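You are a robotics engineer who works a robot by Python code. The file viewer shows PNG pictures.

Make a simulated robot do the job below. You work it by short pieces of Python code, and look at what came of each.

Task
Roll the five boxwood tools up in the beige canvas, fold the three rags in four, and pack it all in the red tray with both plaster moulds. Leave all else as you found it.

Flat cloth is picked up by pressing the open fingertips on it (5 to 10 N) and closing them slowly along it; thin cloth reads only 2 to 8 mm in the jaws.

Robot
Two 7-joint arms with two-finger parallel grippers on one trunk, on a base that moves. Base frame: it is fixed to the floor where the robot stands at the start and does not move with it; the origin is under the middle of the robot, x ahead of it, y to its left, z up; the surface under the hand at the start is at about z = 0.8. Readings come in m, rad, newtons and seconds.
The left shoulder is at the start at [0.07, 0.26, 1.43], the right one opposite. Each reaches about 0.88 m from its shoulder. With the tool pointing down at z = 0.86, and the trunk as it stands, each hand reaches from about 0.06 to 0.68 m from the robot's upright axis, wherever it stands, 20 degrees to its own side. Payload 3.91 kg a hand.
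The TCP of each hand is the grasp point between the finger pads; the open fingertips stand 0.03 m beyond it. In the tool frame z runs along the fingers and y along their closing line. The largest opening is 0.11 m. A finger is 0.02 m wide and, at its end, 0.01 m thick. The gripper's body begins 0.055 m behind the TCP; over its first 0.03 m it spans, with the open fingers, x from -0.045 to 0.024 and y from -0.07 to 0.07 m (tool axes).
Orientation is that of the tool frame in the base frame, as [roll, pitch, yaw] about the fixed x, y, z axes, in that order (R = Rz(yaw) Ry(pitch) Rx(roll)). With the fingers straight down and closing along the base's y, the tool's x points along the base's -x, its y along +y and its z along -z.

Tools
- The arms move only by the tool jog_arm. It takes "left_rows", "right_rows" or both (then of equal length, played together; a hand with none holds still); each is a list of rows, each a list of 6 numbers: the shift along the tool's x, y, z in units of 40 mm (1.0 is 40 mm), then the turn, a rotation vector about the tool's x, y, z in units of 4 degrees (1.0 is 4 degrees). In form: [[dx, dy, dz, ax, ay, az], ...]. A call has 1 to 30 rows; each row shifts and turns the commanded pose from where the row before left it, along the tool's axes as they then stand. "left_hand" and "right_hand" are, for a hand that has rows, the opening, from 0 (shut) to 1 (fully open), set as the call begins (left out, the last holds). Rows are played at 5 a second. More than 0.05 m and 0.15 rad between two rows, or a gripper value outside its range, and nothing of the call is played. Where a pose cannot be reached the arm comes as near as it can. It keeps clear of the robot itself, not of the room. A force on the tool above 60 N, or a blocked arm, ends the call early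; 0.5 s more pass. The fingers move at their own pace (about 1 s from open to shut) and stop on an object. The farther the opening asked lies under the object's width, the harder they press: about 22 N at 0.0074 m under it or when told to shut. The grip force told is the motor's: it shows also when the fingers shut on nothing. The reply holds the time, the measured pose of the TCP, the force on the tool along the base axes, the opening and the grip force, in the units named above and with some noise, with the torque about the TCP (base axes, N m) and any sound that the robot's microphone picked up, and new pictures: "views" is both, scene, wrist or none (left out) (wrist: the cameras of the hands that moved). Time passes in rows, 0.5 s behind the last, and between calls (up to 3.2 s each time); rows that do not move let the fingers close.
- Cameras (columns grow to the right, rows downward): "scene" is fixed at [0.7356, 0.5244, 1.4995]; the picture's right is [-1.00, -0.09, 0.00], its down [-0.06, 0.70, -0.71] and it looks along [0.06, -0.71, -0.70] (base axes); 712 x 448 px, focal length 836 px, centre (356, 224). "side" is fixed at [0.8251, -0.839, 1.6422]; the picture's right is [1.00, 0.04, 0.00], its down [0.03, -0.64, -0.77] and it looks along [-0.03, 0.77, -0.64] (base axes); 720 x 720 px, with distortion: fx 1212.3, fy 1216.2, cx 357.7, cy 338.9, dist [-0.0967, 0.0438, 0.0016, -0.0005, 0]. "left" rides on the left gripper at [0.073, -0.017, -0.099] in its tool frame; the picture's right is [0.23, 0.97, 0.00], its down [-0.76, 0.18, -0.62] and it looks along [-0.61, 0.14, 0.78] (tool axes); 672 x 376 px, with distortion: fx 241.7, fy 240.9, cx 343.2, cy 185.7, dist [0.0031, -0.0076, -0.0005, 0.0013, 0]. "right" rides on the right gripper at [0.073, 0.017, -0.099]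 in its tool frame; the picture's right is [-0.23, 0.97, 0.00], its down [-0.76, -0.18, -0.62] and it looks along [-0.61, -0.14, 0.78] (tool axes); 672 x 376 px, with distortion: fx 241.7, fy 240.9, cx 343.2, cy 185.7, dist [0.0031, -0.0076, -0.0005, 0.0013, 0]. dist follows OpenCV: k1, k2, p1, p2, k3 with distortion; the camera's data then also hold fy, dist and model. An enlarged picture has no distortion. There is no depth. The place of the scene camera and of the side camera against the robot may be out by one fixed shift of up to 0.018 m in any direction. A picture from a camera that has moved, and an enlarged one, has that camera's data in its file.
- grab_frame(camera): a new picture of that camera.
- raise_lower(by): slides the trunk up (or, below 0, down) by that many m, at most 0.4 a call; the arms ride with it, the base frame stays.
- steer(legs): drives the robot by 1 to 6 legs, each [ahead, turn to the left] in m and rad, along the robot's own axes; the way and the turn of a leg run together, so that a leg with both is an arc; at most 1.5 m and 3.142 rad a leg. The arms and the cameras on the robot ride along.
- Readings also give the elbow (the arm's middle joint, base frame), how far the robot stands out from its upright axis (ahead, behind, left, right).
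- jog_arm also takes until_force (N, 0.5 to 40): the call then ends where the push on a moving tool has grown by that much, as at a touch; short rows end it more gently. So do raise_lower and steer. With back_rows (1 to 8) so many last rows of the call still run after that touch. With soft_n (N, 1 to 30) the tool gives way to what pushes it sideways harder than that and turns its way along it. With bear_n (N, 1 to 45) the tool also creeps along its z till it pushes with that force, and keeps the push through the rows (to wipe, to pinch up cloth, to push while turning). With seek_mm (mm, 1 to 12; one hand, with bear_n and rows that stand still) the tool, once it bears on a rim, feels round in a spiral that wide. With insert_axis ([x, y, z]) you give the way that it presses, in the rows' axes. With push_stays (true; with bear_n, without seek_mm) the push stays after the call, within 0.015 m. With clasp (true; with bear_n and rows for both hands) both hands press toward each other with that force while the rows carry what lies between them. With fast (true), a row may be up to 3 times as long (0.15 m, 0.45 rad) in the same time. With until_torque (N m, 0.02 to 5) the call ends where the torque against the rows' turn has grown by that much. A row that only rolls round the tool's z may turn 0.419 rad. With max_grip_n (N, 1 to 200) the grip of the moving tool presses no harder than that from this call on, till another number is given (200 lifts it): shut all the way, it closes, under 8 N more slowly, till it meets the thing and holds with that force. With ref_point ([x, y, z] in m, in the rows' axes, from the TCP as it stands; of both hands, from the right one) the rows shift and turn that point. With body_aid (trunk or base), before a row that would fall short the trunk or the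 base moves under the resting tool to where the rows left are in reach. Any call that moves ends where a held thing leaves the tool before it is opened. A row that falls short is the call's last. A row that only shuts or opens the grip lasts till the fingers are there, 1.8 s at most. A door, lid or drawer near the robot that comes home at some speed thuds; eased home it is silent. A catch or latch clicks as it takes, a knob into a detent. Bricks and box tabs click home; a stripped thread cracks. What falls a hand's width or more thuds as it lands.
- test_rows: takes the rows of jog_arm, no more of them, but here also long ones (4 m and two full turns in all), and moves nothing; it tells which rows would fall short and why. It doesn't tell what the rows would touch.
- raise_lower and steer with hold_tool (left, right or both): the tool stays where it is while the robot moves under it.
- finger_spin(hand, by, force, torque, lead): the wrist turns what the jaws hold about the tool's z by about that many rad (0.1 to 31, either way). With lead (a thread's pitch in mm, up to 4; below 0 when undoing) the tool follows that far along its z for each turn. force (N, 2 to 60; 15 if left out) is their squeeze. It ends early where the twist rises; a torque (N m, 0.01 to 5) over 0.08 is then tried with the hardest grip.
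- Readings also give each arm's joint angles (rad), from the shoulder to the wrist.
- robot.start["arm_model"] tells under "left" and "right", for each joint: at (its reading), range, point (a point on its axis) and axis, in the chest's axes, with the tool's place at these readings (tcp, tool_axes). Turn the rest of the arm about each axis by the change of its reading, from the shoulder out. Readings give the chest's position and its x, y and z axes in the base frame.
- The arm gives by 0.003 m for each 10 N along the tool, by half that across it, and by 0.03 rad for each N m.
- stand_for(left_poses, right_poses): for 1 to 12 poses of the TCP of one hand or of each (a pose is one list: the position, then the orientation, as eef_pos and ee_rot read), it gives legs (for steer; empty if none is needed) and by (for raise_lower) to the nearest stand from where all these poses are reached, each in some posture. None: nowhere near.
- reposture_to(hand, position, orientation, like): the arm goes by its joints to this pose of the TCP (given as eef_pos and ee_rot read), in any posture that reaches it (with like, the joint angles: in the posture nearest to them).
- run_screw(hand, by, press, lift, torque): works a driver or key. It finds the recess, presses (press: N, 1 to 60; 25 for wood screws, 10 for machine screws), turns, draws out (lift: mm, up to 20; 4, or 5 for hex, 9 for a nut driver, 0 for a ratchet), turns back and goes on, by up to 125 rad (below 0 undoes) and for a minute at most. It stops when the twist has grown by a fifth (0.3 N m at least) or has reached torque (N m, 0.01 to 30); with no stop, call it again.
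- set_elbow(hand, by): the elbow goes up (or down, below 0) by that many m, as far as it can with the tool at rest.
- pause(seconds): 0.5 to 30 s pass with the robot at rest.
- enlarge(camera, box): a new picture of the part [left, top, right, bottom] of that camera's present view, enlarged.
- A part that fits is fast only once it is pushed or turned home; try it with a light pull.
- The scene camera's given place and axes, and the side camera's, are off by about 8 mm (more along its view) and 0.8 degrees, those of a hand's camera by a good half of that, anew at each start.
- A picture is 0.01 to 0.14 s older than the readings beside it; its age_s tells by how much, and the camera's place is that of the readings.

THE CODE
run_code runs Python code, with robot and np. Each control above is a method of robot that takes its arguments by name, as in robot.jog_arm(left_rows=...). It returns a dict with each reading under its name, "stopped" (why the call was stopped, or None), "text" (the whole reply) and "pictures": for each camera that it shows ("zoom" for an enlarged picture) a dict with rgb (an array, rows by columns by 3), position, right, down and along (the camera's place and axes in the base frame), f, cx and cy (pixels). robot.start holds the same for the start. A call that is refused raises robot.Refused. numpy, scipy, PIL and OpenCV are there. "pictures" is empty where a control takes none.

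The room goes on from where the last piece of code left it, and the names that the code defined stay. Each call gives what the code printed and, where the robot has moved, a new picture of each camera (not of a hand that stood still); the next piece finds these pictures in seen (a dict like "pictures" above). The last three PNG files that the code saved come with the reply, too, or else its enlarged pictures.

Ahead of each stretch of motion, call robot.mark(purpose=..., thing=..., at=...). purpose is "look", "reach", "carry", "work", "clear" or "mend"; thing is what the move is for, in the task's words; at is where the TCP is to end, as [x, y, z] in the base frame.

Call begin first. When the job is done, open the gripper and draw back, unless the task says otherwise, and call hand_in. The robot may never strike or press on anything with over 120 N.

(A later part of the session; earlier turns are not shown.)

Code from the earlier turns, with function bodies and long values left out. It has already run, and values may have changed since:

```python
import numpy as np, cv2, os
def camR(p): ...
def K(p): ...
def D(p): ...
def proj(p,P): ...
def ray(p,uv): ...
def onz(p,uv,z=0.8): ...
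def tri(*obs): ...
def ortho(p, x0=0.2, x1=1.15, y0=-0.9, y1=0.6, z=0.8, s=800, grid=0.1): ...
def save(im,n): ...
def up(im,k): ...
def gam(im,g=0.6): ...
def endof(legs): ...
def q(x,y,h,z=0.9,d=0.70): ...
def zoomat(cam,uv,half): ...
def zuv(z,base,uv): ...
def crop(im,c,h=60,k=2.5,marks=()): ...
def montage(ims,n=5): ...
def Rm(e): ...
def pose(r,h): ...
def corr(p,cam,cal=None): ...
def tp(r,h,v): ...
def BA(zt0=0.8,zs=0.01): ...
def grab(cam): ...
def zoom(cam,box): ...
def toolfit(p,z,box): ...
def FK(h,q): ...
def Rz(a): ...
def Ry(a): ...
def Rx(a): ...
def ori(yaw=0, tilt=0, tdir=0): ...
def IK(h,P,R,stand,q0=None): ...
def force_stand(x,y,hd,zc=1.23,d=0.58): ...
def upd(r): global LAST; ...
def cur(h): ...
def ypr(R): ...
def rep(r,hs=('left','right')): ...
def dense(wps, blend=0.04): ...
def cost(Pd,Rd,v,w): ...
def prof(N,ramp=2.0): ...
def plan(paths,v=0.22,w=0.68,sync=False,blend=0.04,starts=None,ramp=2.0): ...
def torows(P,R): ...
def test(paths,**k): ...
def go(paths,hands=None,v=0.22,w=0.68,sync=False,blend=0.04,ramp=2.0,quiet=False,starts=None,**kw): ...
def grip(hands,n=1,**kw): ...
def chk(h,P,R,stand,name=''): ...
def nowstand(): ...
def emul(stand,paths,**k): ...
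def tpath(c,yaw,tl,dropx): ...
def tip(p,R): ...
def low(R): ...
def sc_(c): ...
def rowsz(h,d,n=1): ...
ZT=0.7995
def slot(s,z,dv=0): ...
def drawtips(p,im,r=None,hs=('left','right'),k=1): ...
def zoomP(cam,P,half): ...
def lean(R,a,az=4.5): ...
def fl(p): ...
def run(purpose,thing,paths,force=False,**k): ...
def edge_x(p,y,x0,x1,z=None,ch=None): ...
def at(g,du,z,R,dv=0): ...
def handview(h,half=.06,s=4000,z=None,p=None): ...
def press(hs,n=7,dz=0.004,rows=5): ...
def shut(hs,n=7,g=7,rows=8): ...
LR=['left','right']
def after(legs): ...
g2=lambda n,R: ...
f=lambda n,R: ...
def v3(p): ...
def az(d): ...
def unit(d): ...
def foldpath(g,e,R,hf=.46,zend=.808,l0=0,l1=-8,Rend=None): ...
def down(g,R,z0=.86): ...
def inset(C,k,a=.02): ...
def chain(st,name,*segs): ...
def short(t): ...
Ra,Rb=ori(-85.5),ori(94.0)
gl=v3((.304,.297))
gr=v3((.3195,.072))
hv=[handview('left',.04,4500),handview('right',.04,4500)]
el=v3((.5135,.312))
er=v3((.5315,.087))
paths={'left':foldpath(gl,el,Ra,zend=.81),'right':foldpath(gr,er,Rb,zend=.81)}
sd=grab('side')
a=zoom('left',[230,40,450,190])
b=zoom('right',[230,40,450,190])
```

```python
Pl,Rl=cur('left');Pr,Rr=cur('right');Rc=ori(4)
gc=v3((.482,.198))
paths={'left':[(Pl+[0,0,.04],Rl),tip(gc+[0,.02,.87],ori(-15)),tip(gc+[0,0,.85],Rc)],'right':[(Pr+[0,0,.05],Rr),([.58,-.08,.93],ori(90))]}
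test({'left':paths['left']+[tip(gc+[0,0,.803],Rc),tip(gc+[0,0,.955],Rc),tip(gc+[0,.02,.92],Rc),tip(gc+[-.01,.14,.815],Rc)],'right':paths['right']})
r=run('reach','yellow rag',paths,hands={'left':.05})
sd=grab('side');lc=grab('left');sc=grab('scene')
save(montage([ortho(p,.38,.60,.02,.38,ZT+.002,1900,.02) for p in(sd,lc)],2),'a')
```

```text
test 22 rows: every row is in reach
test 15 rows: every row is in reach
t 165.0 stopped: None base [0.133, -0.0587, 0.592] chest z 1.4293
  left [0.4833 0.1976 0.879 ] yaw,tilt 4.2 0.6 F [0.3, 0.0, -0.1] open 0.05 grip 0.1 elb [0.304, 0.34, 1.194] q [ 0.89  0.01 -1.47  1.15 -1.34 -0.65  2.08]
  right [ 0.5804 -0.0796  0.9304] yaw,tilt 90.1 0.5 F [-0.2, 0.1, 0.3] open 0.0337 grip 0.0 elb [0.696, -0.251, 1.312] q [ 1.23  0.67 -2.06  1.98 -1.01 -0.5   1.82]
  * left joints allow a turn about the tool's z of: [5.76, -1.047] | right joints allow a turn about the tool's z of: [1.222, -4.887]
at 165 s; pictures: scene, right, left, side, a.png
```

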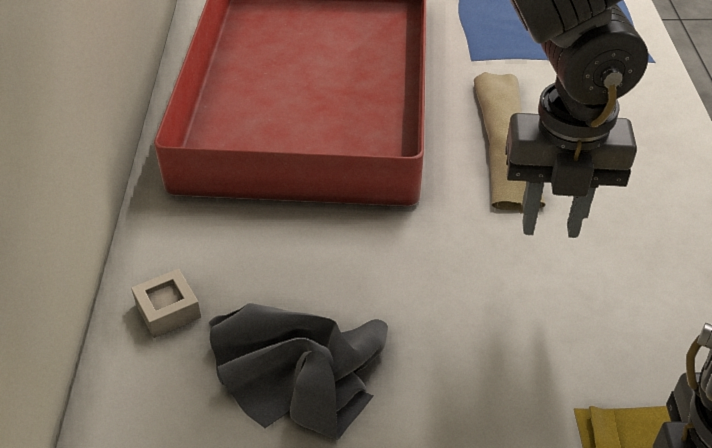

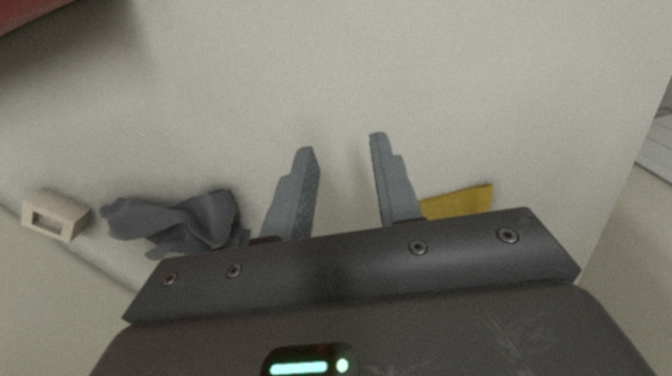

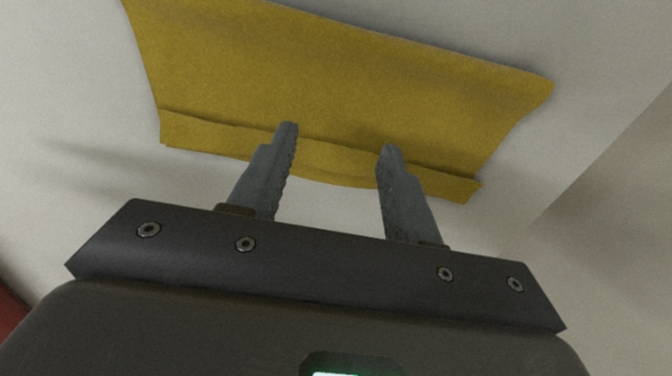

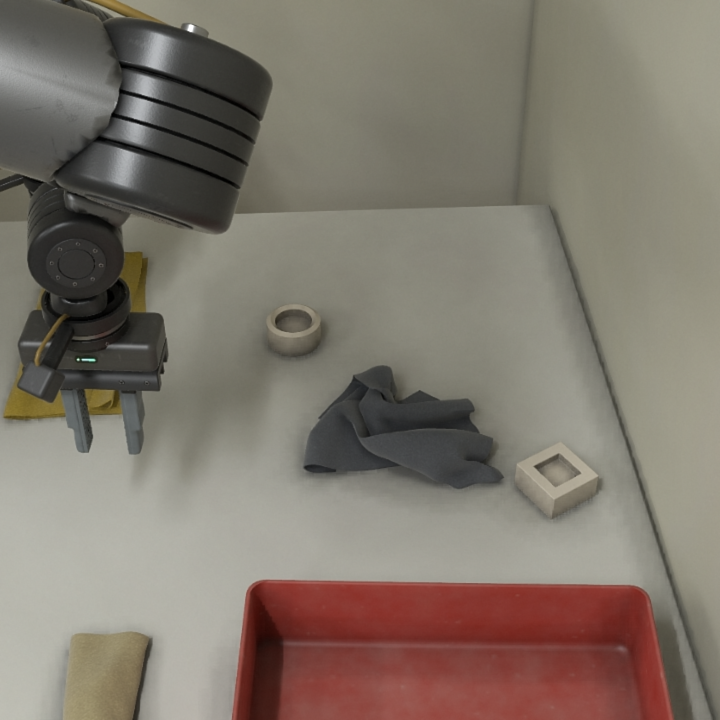

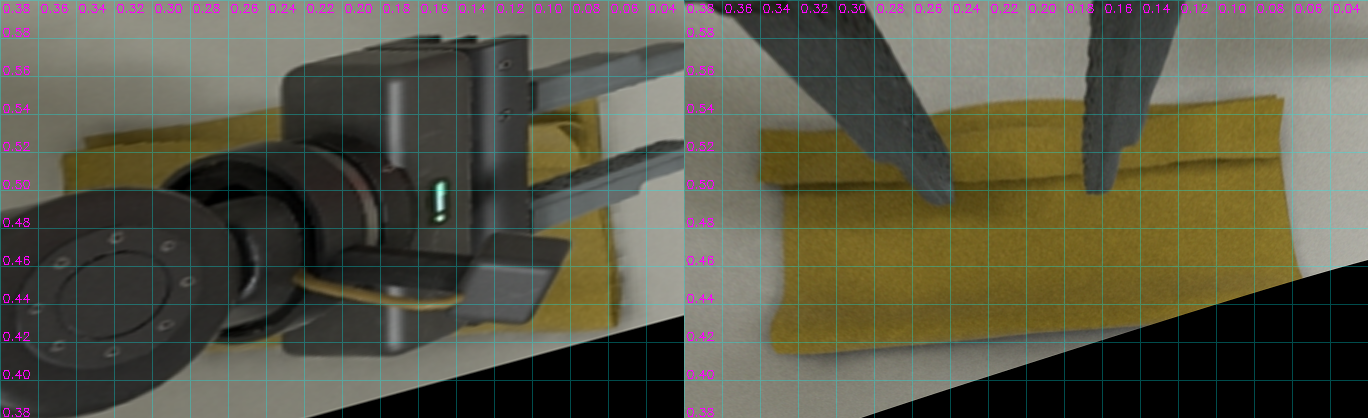

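```python
gc=v3((.484,.194))
r=run('reach','yellow rag',{'left':[tip(gc+[0,0,.809],Rc)]},v=.1,quiet=True)
robot.mark(purpose='work',thing='yellow rag',at=fl(gc+[0,0,.832]))
r=press(['left'],n=8,dz=.006,rows=4)
r=shut(['left'],n=8,g=7.5,rows=3)
a=zoom('left',[200,20,490,220]);sd=grab('side');b=zoom('right',[400,150,530,225])
save(montage([gam(a['rgb'],.7),gam(b['rgb'],.7),ortho(sd,.38,.60,.02,.38,ZT+.002,1860,.02)],2),'a')
```

```text
test 4 rows: every row is in reach
t 167.7 stopped: None base [0.133, -0.0587, 0.592] chest z 1.4293
  left [0.4842 0.194  0.8319] yaw,tilt 4.1 0.1 F [-0.1, 0.6, 6.6] open 0.05 grip 0.4 elb [0.297, 0.322, 1.177] q [ 0.84 -0.02 -1.52  1.   -1.16 -0.63  1.9 ]
  * left joints allow a turn about the tool's z of: [5.585, -2.618]
t 171.8 stopped: None base [0.133, -0.0587, 0.592] chest z 1.4294
  left [0.4841 0.1935 0.8319] yaw,tilt 3.8 0.4 F [0.6, 1.0, 8.2] open 0.0115 grip 6.8 elb [0.296, 0.322, 1.177] q [ 0.83 -0.01 -1.52  1.   -1.16 -0.64  1.9 ]
  * left joints allow a turn about the tool's z of: [5.585, -2.618]
at 172 s; pictures: scene, left, side, a.png
```

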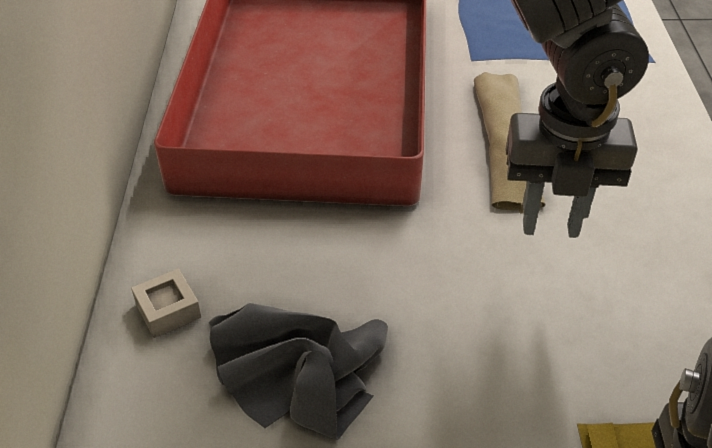

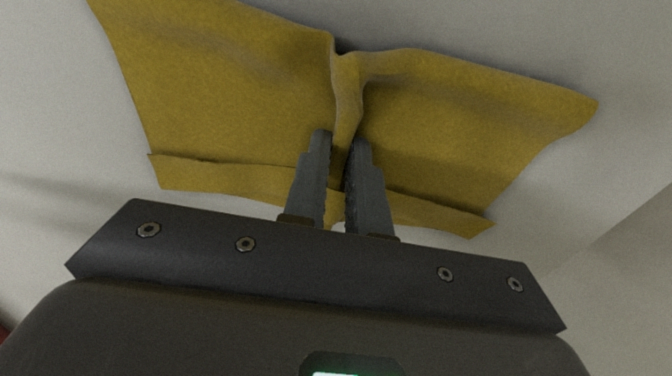

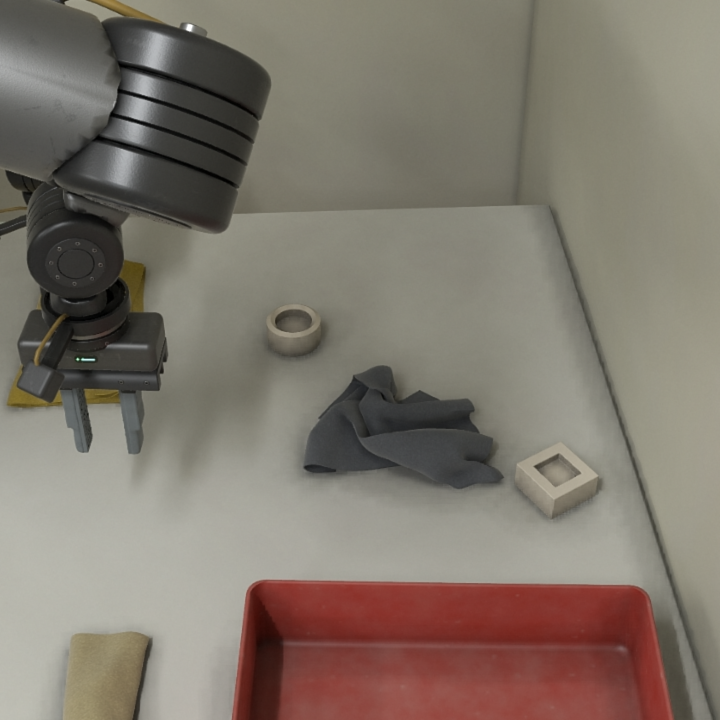

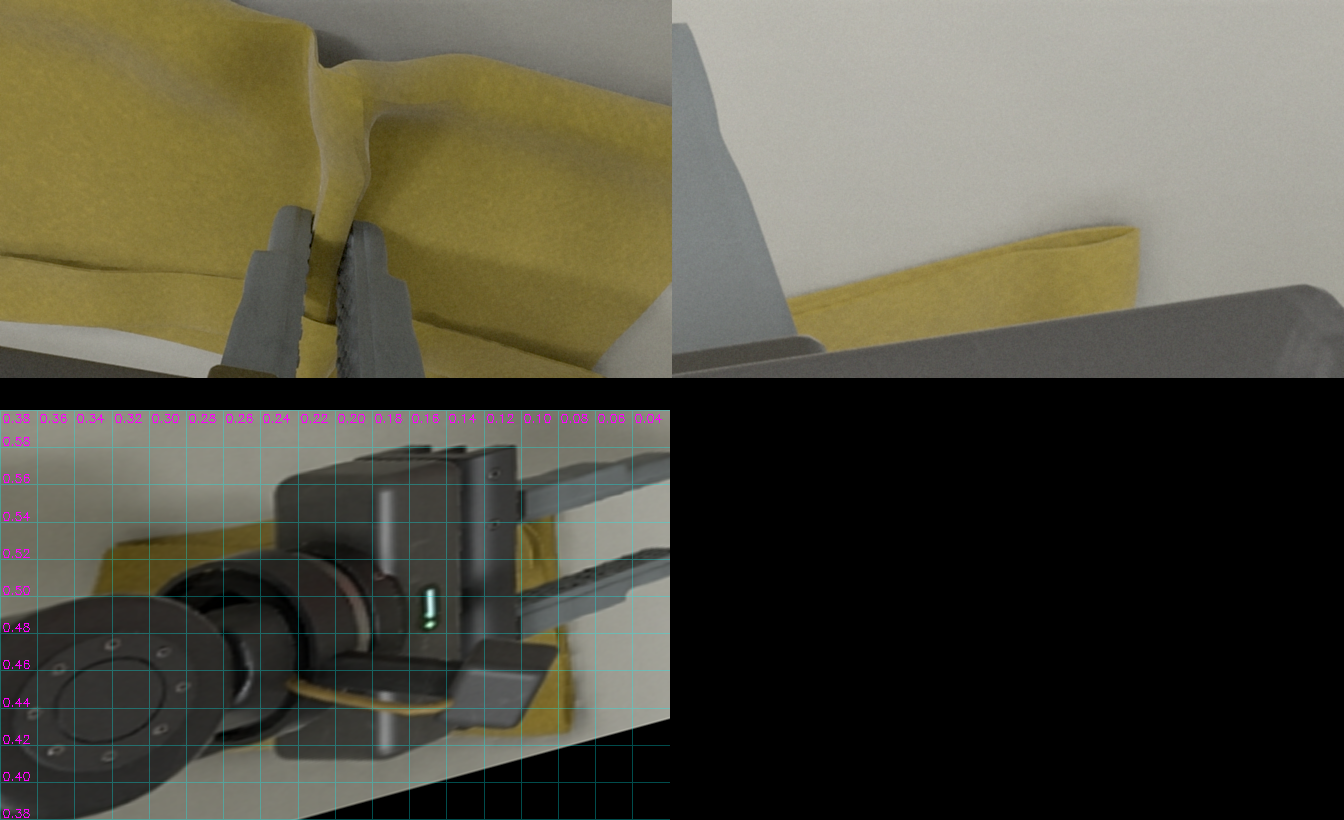

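```python
r=shut(['left'],n=8,g=16,rows=2)
r=run('work','yellow rag',{'left':[tip(gc+[0,0,.93],Rc)]},v=.09)
a=zoom('left',[200,0,490,200]);c=zoom('scene',[512,300,712,448]);d=zoom('side',[0,180,220,400]);b=zoom('right',[330,100,560,235])
save(montage([gam(a['rgb'],.7),gam(b['rgb'],.7),c['rgb'],cv2.resize(d['rgb'],(448,448))],2),'a')
```

```text
t 172.4 stopped: None base [0.133, -0.0587, 0.592] chest z 1.4294
  left [0.4841 0.1932 0.8319] yaw,tilt 3.8 0.5 F [0.5, 0.9, 8.3] open 0.0104 grip 13.4 elb [0.296, 0.322, 1.177] q [ 0.83 -0.01 -1.52  1.   -1.15 -0.64  1.9 ]
  * left joints allow a turn about the tool's z of: [5.585, -2.618]
test 9 rows: every row is in reach
t 174.8 stopped: None base [0.133, -0.0587, 0.592] chest z 1.4295
  left [0.4846 0.1953 0.9574] yaw,tilt 4.4 0.3 F [0.3, 0.0, -0.4] open 0.0104 grip 12.5 elb [0.34, 0.371, 1.271] q [ 1.15  0.03 -1.68  1.44 -1.39 -0.4   2.45]
  * left joints allow a turn about the tool's z of: [5.76, -0.524]
at 175 s; pictures: scene, left, side, a.png
```

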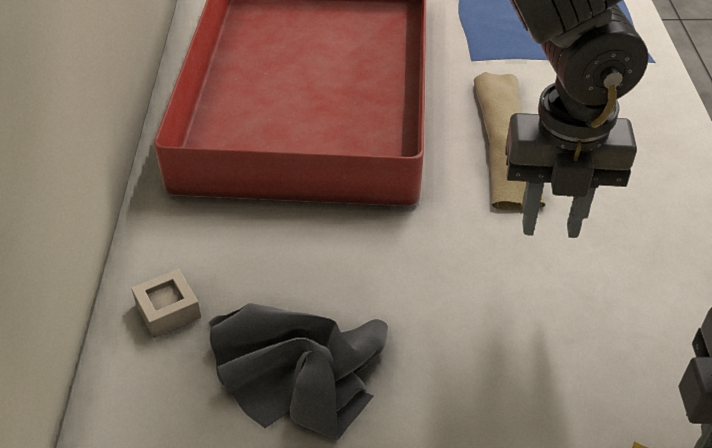

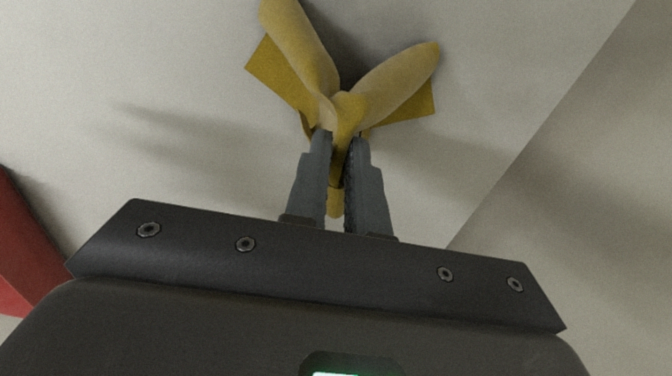

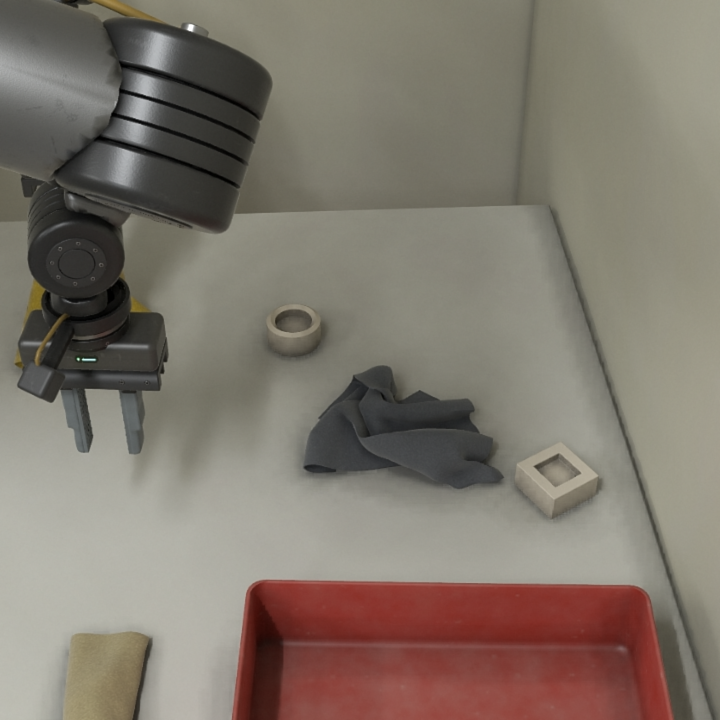

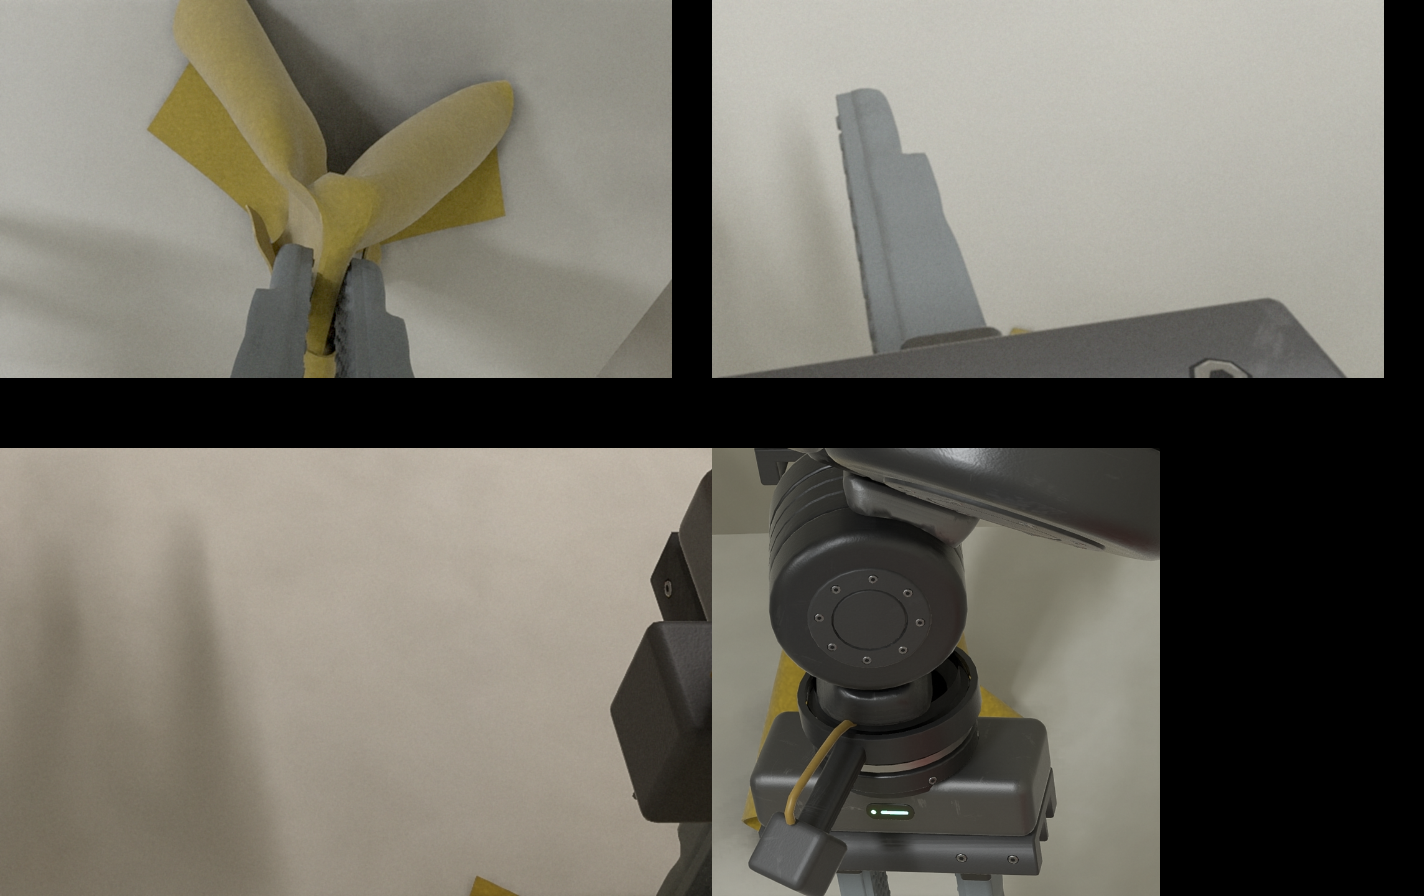

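```python
lc=sc_('left');sc=sc_('scene');sd=sc_('side')
print('left corners on table',onz(lc,(245,68),ZT+.001),onz(lc,(435,113),ZT+.001))
print('scene corner',onz(c,(477,877-448),ZT+.001),tri((c,(477,877-448)),(lc,(245,68))))
print('side +x bit',onz(d,((1025-712)*720/448,(718-448)*720/448),ZT+.001))
print('side near bit',onz(d,((743-712)*720/448,(822-448)*720/448),ZT+.001), tri((d,((743-712)*720/448,(822-448)*720/448)),(lc,(259,10))))
print('fold ends',onz(lc,(259,10),ZT+.005),onz(lc,(438,45),ZT+.005))
a=zoom('left',[220,0,460,170]);save(up(gam(a['rgb'],.7),2),'a')
```

```text
left corners on table [0.49805147 0.10101399 0.8005    ] [0.48092814 0.30004369 0.8005    ]
scene corner [0.49695153 0.09913357 0.8005    ] (array([0.4976, 0.1012, 0.8029]), array([0.0006, 0.0006]))
side +x bit [0.55269978 0.23298141 0.8005    ]
side near bit [0.41834943 0.13856492 0.8005    ] (array([0.4372, 0.113 , 0.8257]), array([0.0074, 0.0074]))
fold ends [0.44674329 0.11032396 0.8045    ] [0.42335896 0.26694218 0.8045    ]
at 175 s; pictures: a.png
```

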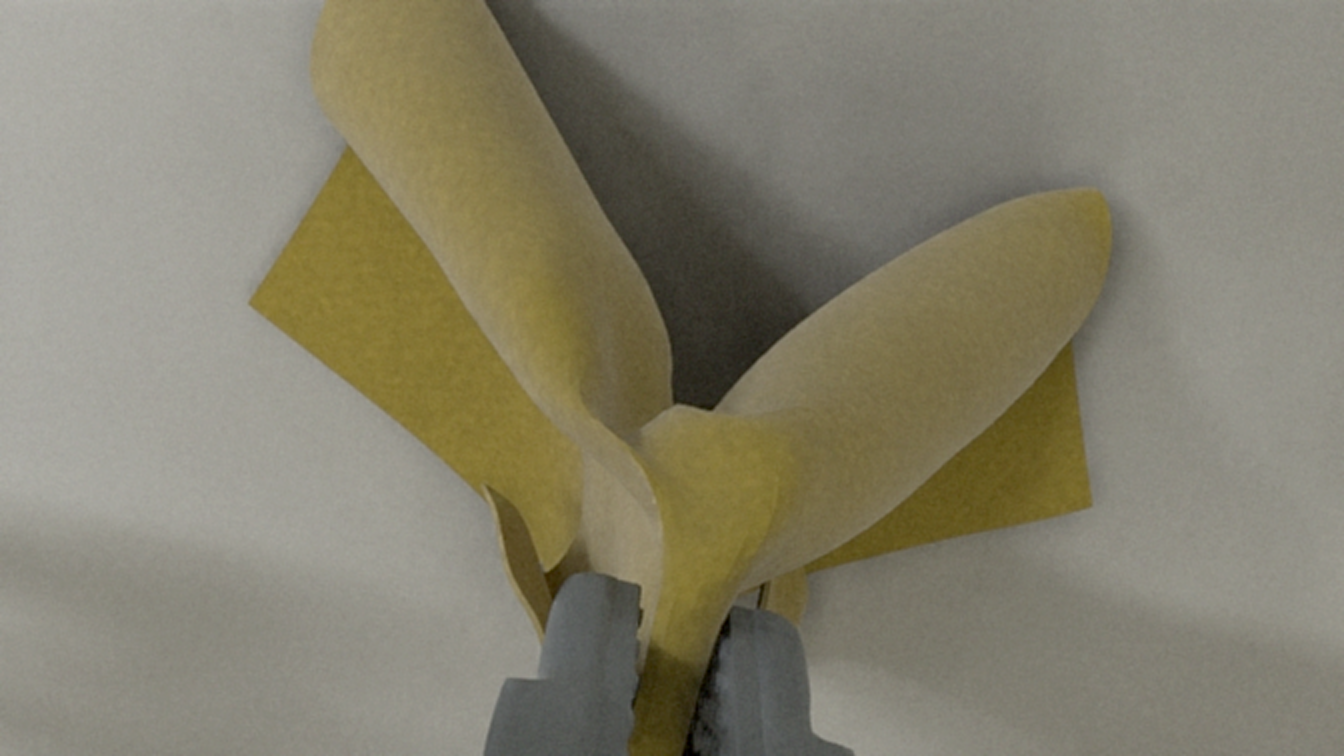

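```python
paths={'left':[tip(gc+[-.035,-.002,.895],Rc),tip(gc+[-.06,-.004,.862],Rc)],'right':[([.40,-.30,.93],ori(75))]}
r=run('mend','yellow rag',paths,v=.15)
a=zoom('left',[150,0,550,240]);c=zoom('scene',[512,300,712,448]);d=zoom('side',[0,180,260,440])
save(montage([gam(a['rgb'],.7),gam(d['rgb'],.8)],2),'a')
```

```text
test 12 rows: every row is in reach
t 178.2 stopped: None base [0.133, -0.0587, 0.592] chest z 1.4289
  left [0.424  0.1899 0.8917] yaw,tilt 4.0 0.5 F [0.4, -0.2, -0.1] open 0.0104 grip 12.0 elb [0.315, 0.383, 1.242] q [ 1.08  0.09 -1.88  1.53 -1.19 -0.47  2.48]
  right [ 0.3993 -0.2999  0.9283] yaw,tilt 74.7 0.4 F [-0.2, 0.0, 0.6] open 0.0337 grip 0.0 elb [0.574, -0.495, 1.287] q [ 0.44  1.24 -2.01  2.37 -0.06 -1.09  1.05]
  * left joints allow a turn about the tool's z of: [5.76, -0.698] | right joints allow a turn about the tool's z of: [1.92, -4.014]
at 180 s; pictures: scene, right, left, side, a.png
```

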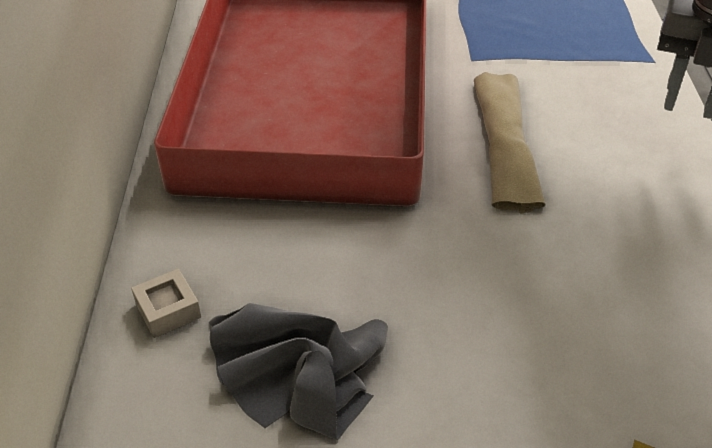

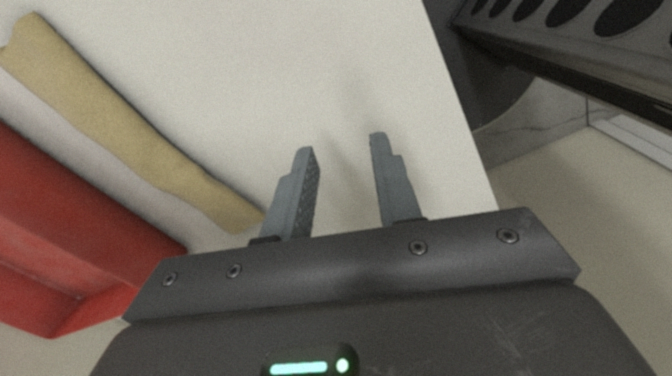

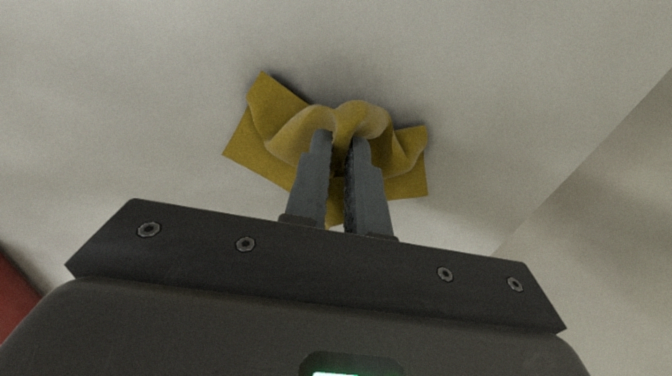

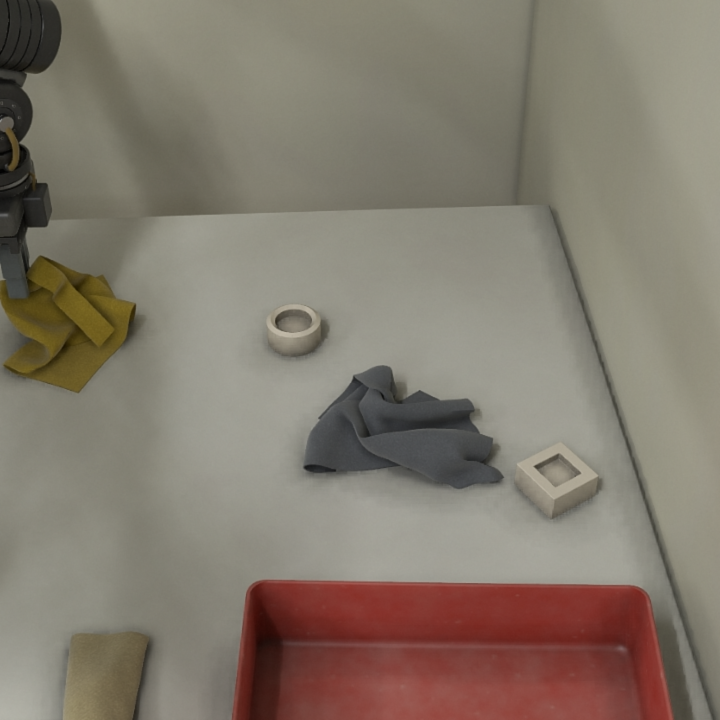

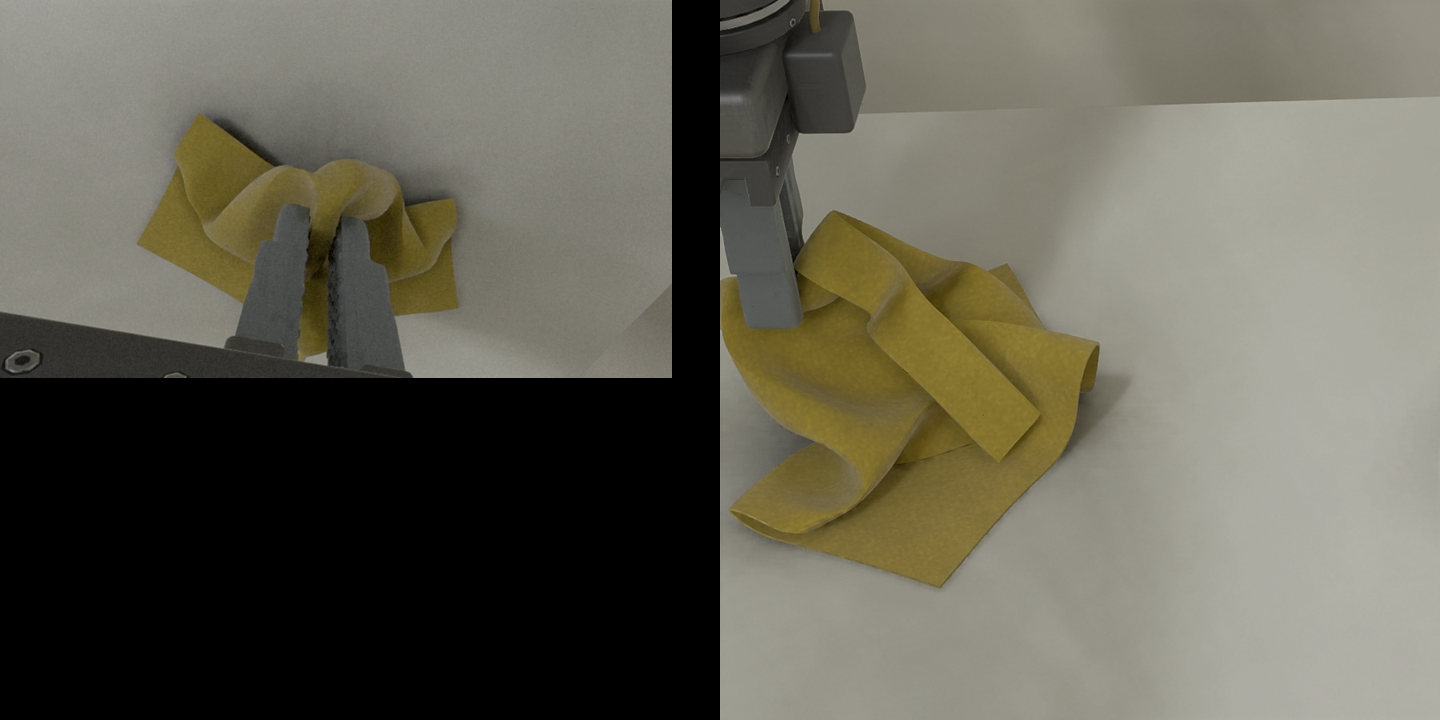

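```python
r=run('mend','yellow rag',{'left':[tip(gc+[-.095,-.006,.838],Rc)]},v=.1,quiet=True)
r=grip({'left':.04},n=2)
sd=grab('side');lc=grab('left');d=zoom('side',[0,200,220,420])
save(montage([ortho(sd,.34,.60,.04,.36,ZT+.001,2100,.02),ortho(lc,.34,.60,.04,.36,ZT+.001,2100,.02)],2),'a');save(gam(d['rgb'],.8),'b')
```

```text
test 4 rows: every row is in reach
t 183.1 stopped: None base [0.133, -0.0587, 0.592] chest z 1.4289
  left [0.3886 0.1878 0.8673] yaw,tilt 4.1 0.2 F [0.7, -0.2, 0.2] open 0.0403 grip 0.1 elb [0.298, 0.388, 1.224] q [ 1.03  0.12 -1.94  1.59 -1.13 -0.55  2.49]
  * left joints allow a turn about the tool's z of: [5.76, -0.698]
at 183 s; pictures: scene, left, side, a.png, b.png
```

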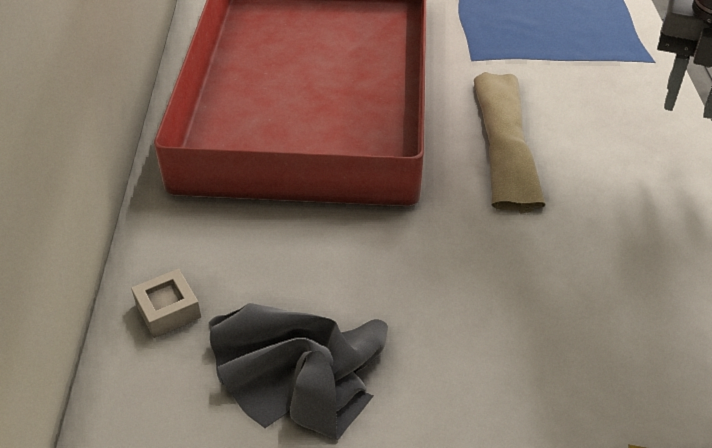

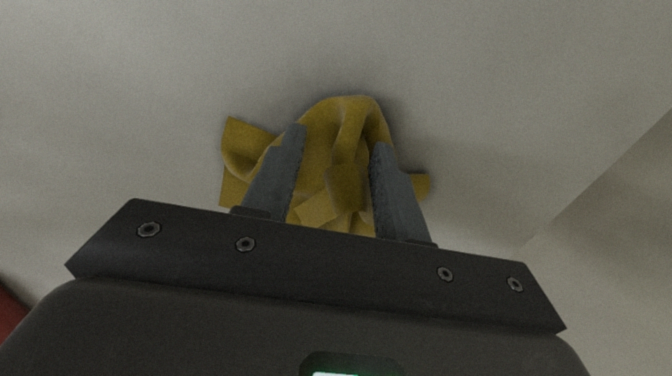

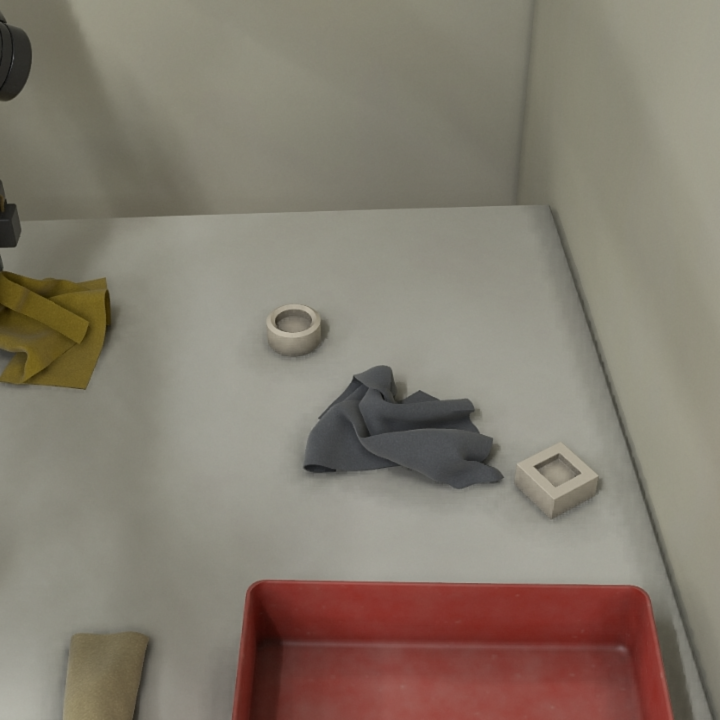

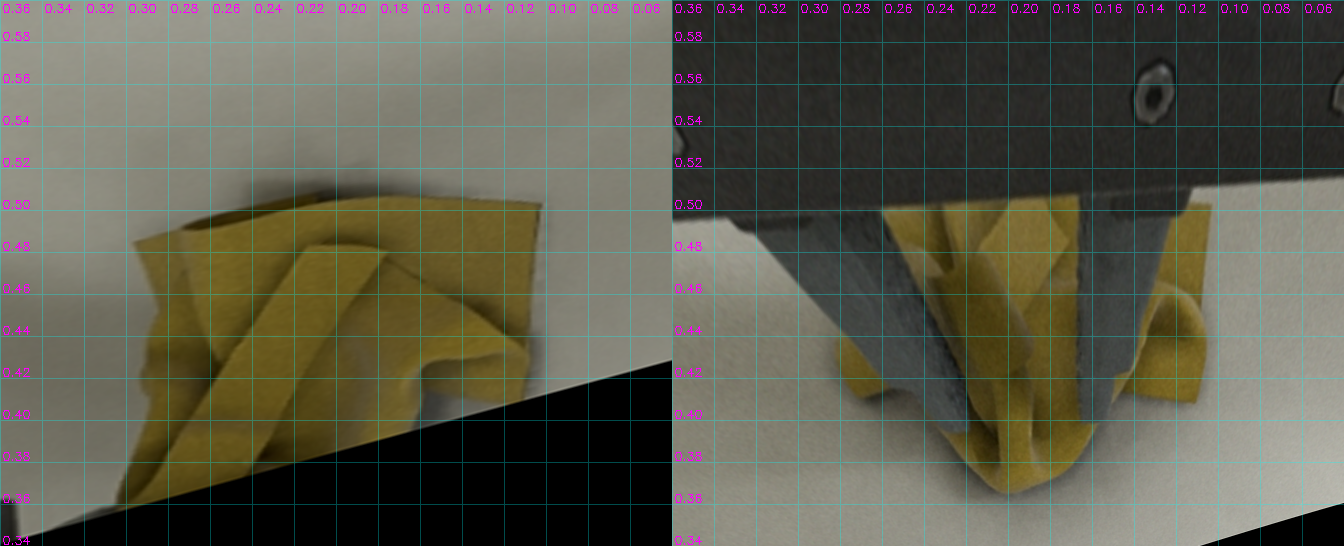

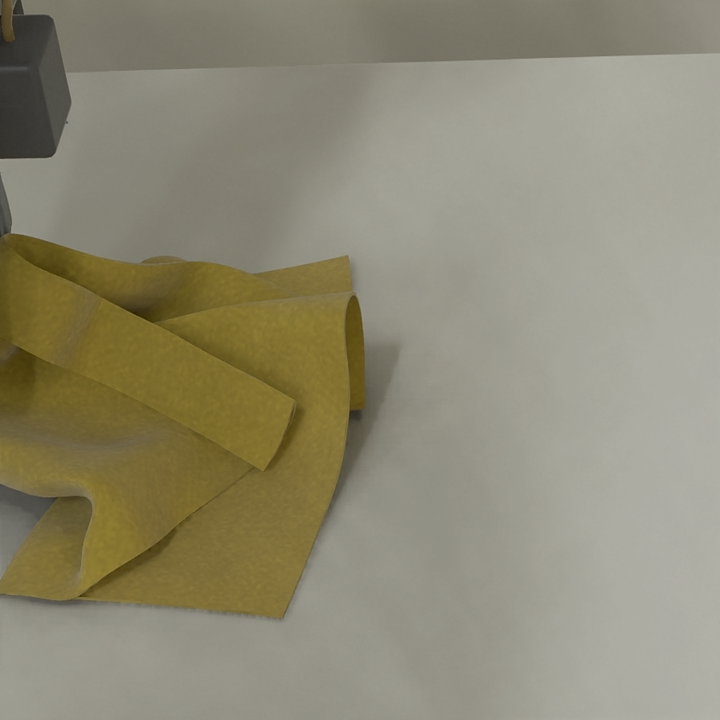

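```python
def dv(a): return np.array([np.cos(np.radians(a)),np.sin(np.radians(a)),0])
def pair(c,a,half,z,l=0,splay=0):
    # both hands on a line square to azimuth a, jaws closing along a, cameras outside
    c=v3(c);n=dv(a+90)
    return {'left':tip(c+half*n+[0,0,z],lean(lean(ori(a-90),splay,a-90),l,a)),'right':tip(c-half*n+[0,0,z],lean(lean(ori(a+90),splay,a+90),l,a))}
def seq(*ps): return {h:[p[h] for p in ps] for h in LR}
def cat(*ps): return {h:sum([p[h] for p in ps],[]) for h in LR}
gl=v3((.485,.297))+dv(15)*-.022+dv(105)*-.02; gr=v3((.503,.103))+dv(-3)*-.022+dv(87)*.02
Ra,Rb=ori(15-90),ori(-3+90);print(gl,gr)
Pl,Rl=cur('left')
appr={'left':[(Pl+[0,0,.045],Rl),tip(gl+[0,0,.875],Ra),tip(gl+[0,0,.808],Ra)],'right':[tip(gr+[0,-.06,.89],Rb),tip(gr+[0,0,.86],Rb),tip(gr+[0,0,.808],Rb)]}
test(appr)
for a,c0,l in((20,(.40,.135),0),(20,(.40,.135),-15),(30,(.40,.12),-10),(20,(.40,.135),15)):
    c0=v3(c0);d_=dv(a)
    lay=seq(pair((.47,.19),10,.10,.88),pair(c0+.02*d_,a,.113,1.0,l),pair(c0,a,.113,1.045,l),pair(c0+.06*d_,a,.113,.98,l),pair(c0+.16*d_,a,.113,.87,l/2),pair(c0+.235*d_,a,.113,.806,0))
    print(a,l,end=' ');test(cat(appr,lay),sync=True)
```

```text
[0.46892601 0.27198746 0.        ] [0.48207687 0.12412398 0.        ]
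test 14 rows: every row is in reach
20 0 test 35 rows: left hand would fall short: row 30 (row 30: joint 3 at its end (1 is at the shoulder); short by 0.014 m and 0.0 rad; another posture of the arm reaches the last pose; with body_aid the robot looks for a place from which the rows are in reach)
20 -15 test 35 rows: left hand would fall short: row 29, 30 (row 29: joint 3 at its end (1 is at the shoulder); short by 0.004 m and 0.0 rad; another posture of the arm reaches the last pose; with body_aid the robot looks for a place from which the rows are in reach)
30 -10 test 35 rows: every row is in reach
20 15 test 35 rows: left hand would fall short: row 30 (row 30: joint 3 at its end (1 is at the shoulder); short by 0.011 m and 0.017 rad; another posture of the arm reaches the last pose; with body_aid the robot looks for a place from which the rows are in reach)
at 183 s; pictures: scene, side
```

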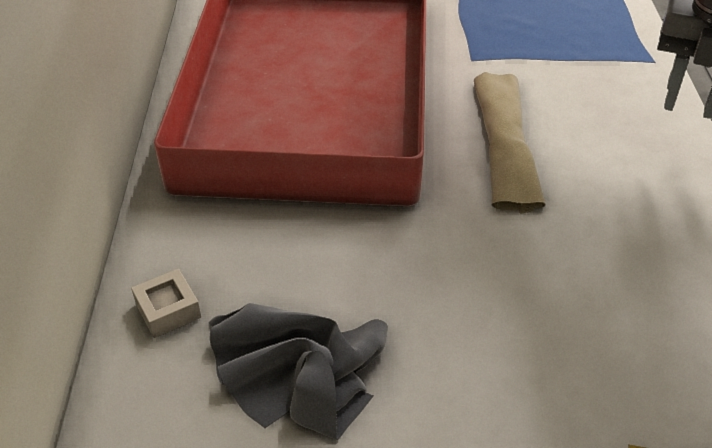

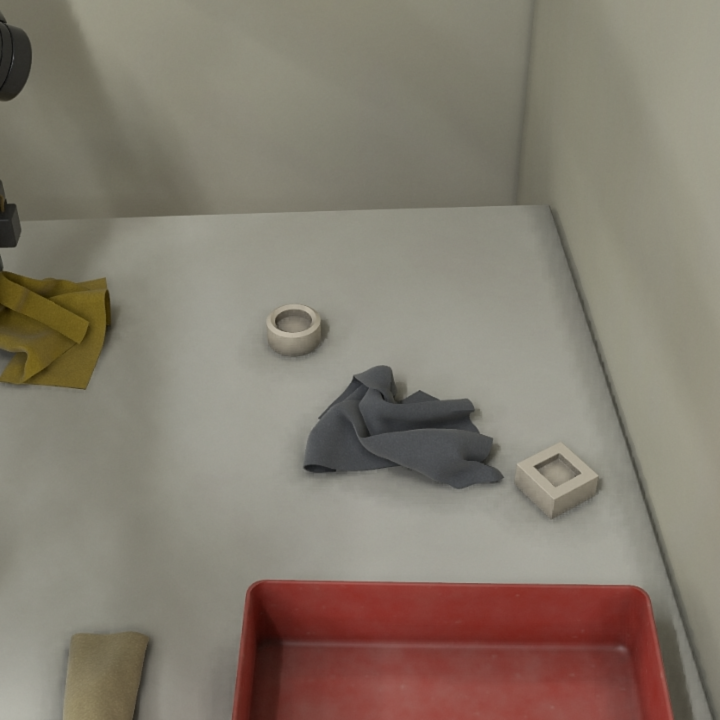

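```python
appr={'left':[(Pl+[0,0,.045],Rl),tip(gl+[0,0,.875],Ra),tip(gl+[0,0,.85],Ra)],'right':[tip(gr+[0,-.06,.89],Rb),tip(gr+[0,0,.87],Rb),tip(gr+[0,0,.85],Rb)]}
r=run('mend','yellow rag',appr,hands={'left':.032,'right':.032})
save(montage([gam(handview('left',.06,5000),.7),gam(handview('right',.06,5000),.7)],2),'a')
```

```text
test 14 rows: every row is in reach
t 186.4 stopped: None base [0.133, -0.0587, 0.592] chest z 1.4291
  left [0.4694 0.2719 0.8801] yaw,tilt -75.3 0.1 F [0.1, -0.1, 0.1] open 0.0322 grip 0.1 elb [0.334, 0.397, 1.292] q [ 1.25  0.08 -2.16  1.34 -0.91 -0.18  0.95]
  right [0.4816 0.1244 0.8789] yaw,tilt 87.3 0.4 F [-0.3, 0.0, 0.3] open 0.0337 grip 0.0 elb [0.608, -0.039, 1.254] q [ 1.13  0.05 -2.    1.47 -1.08 -0.4   2.07]
  * left joints allow a turn about the tool's z of: [4.189, -2.618] | right joints allow a turn about the tool's z of: [1.047, -5.411]
at 186 s; pictures: scene, right, left, side, a.png
```

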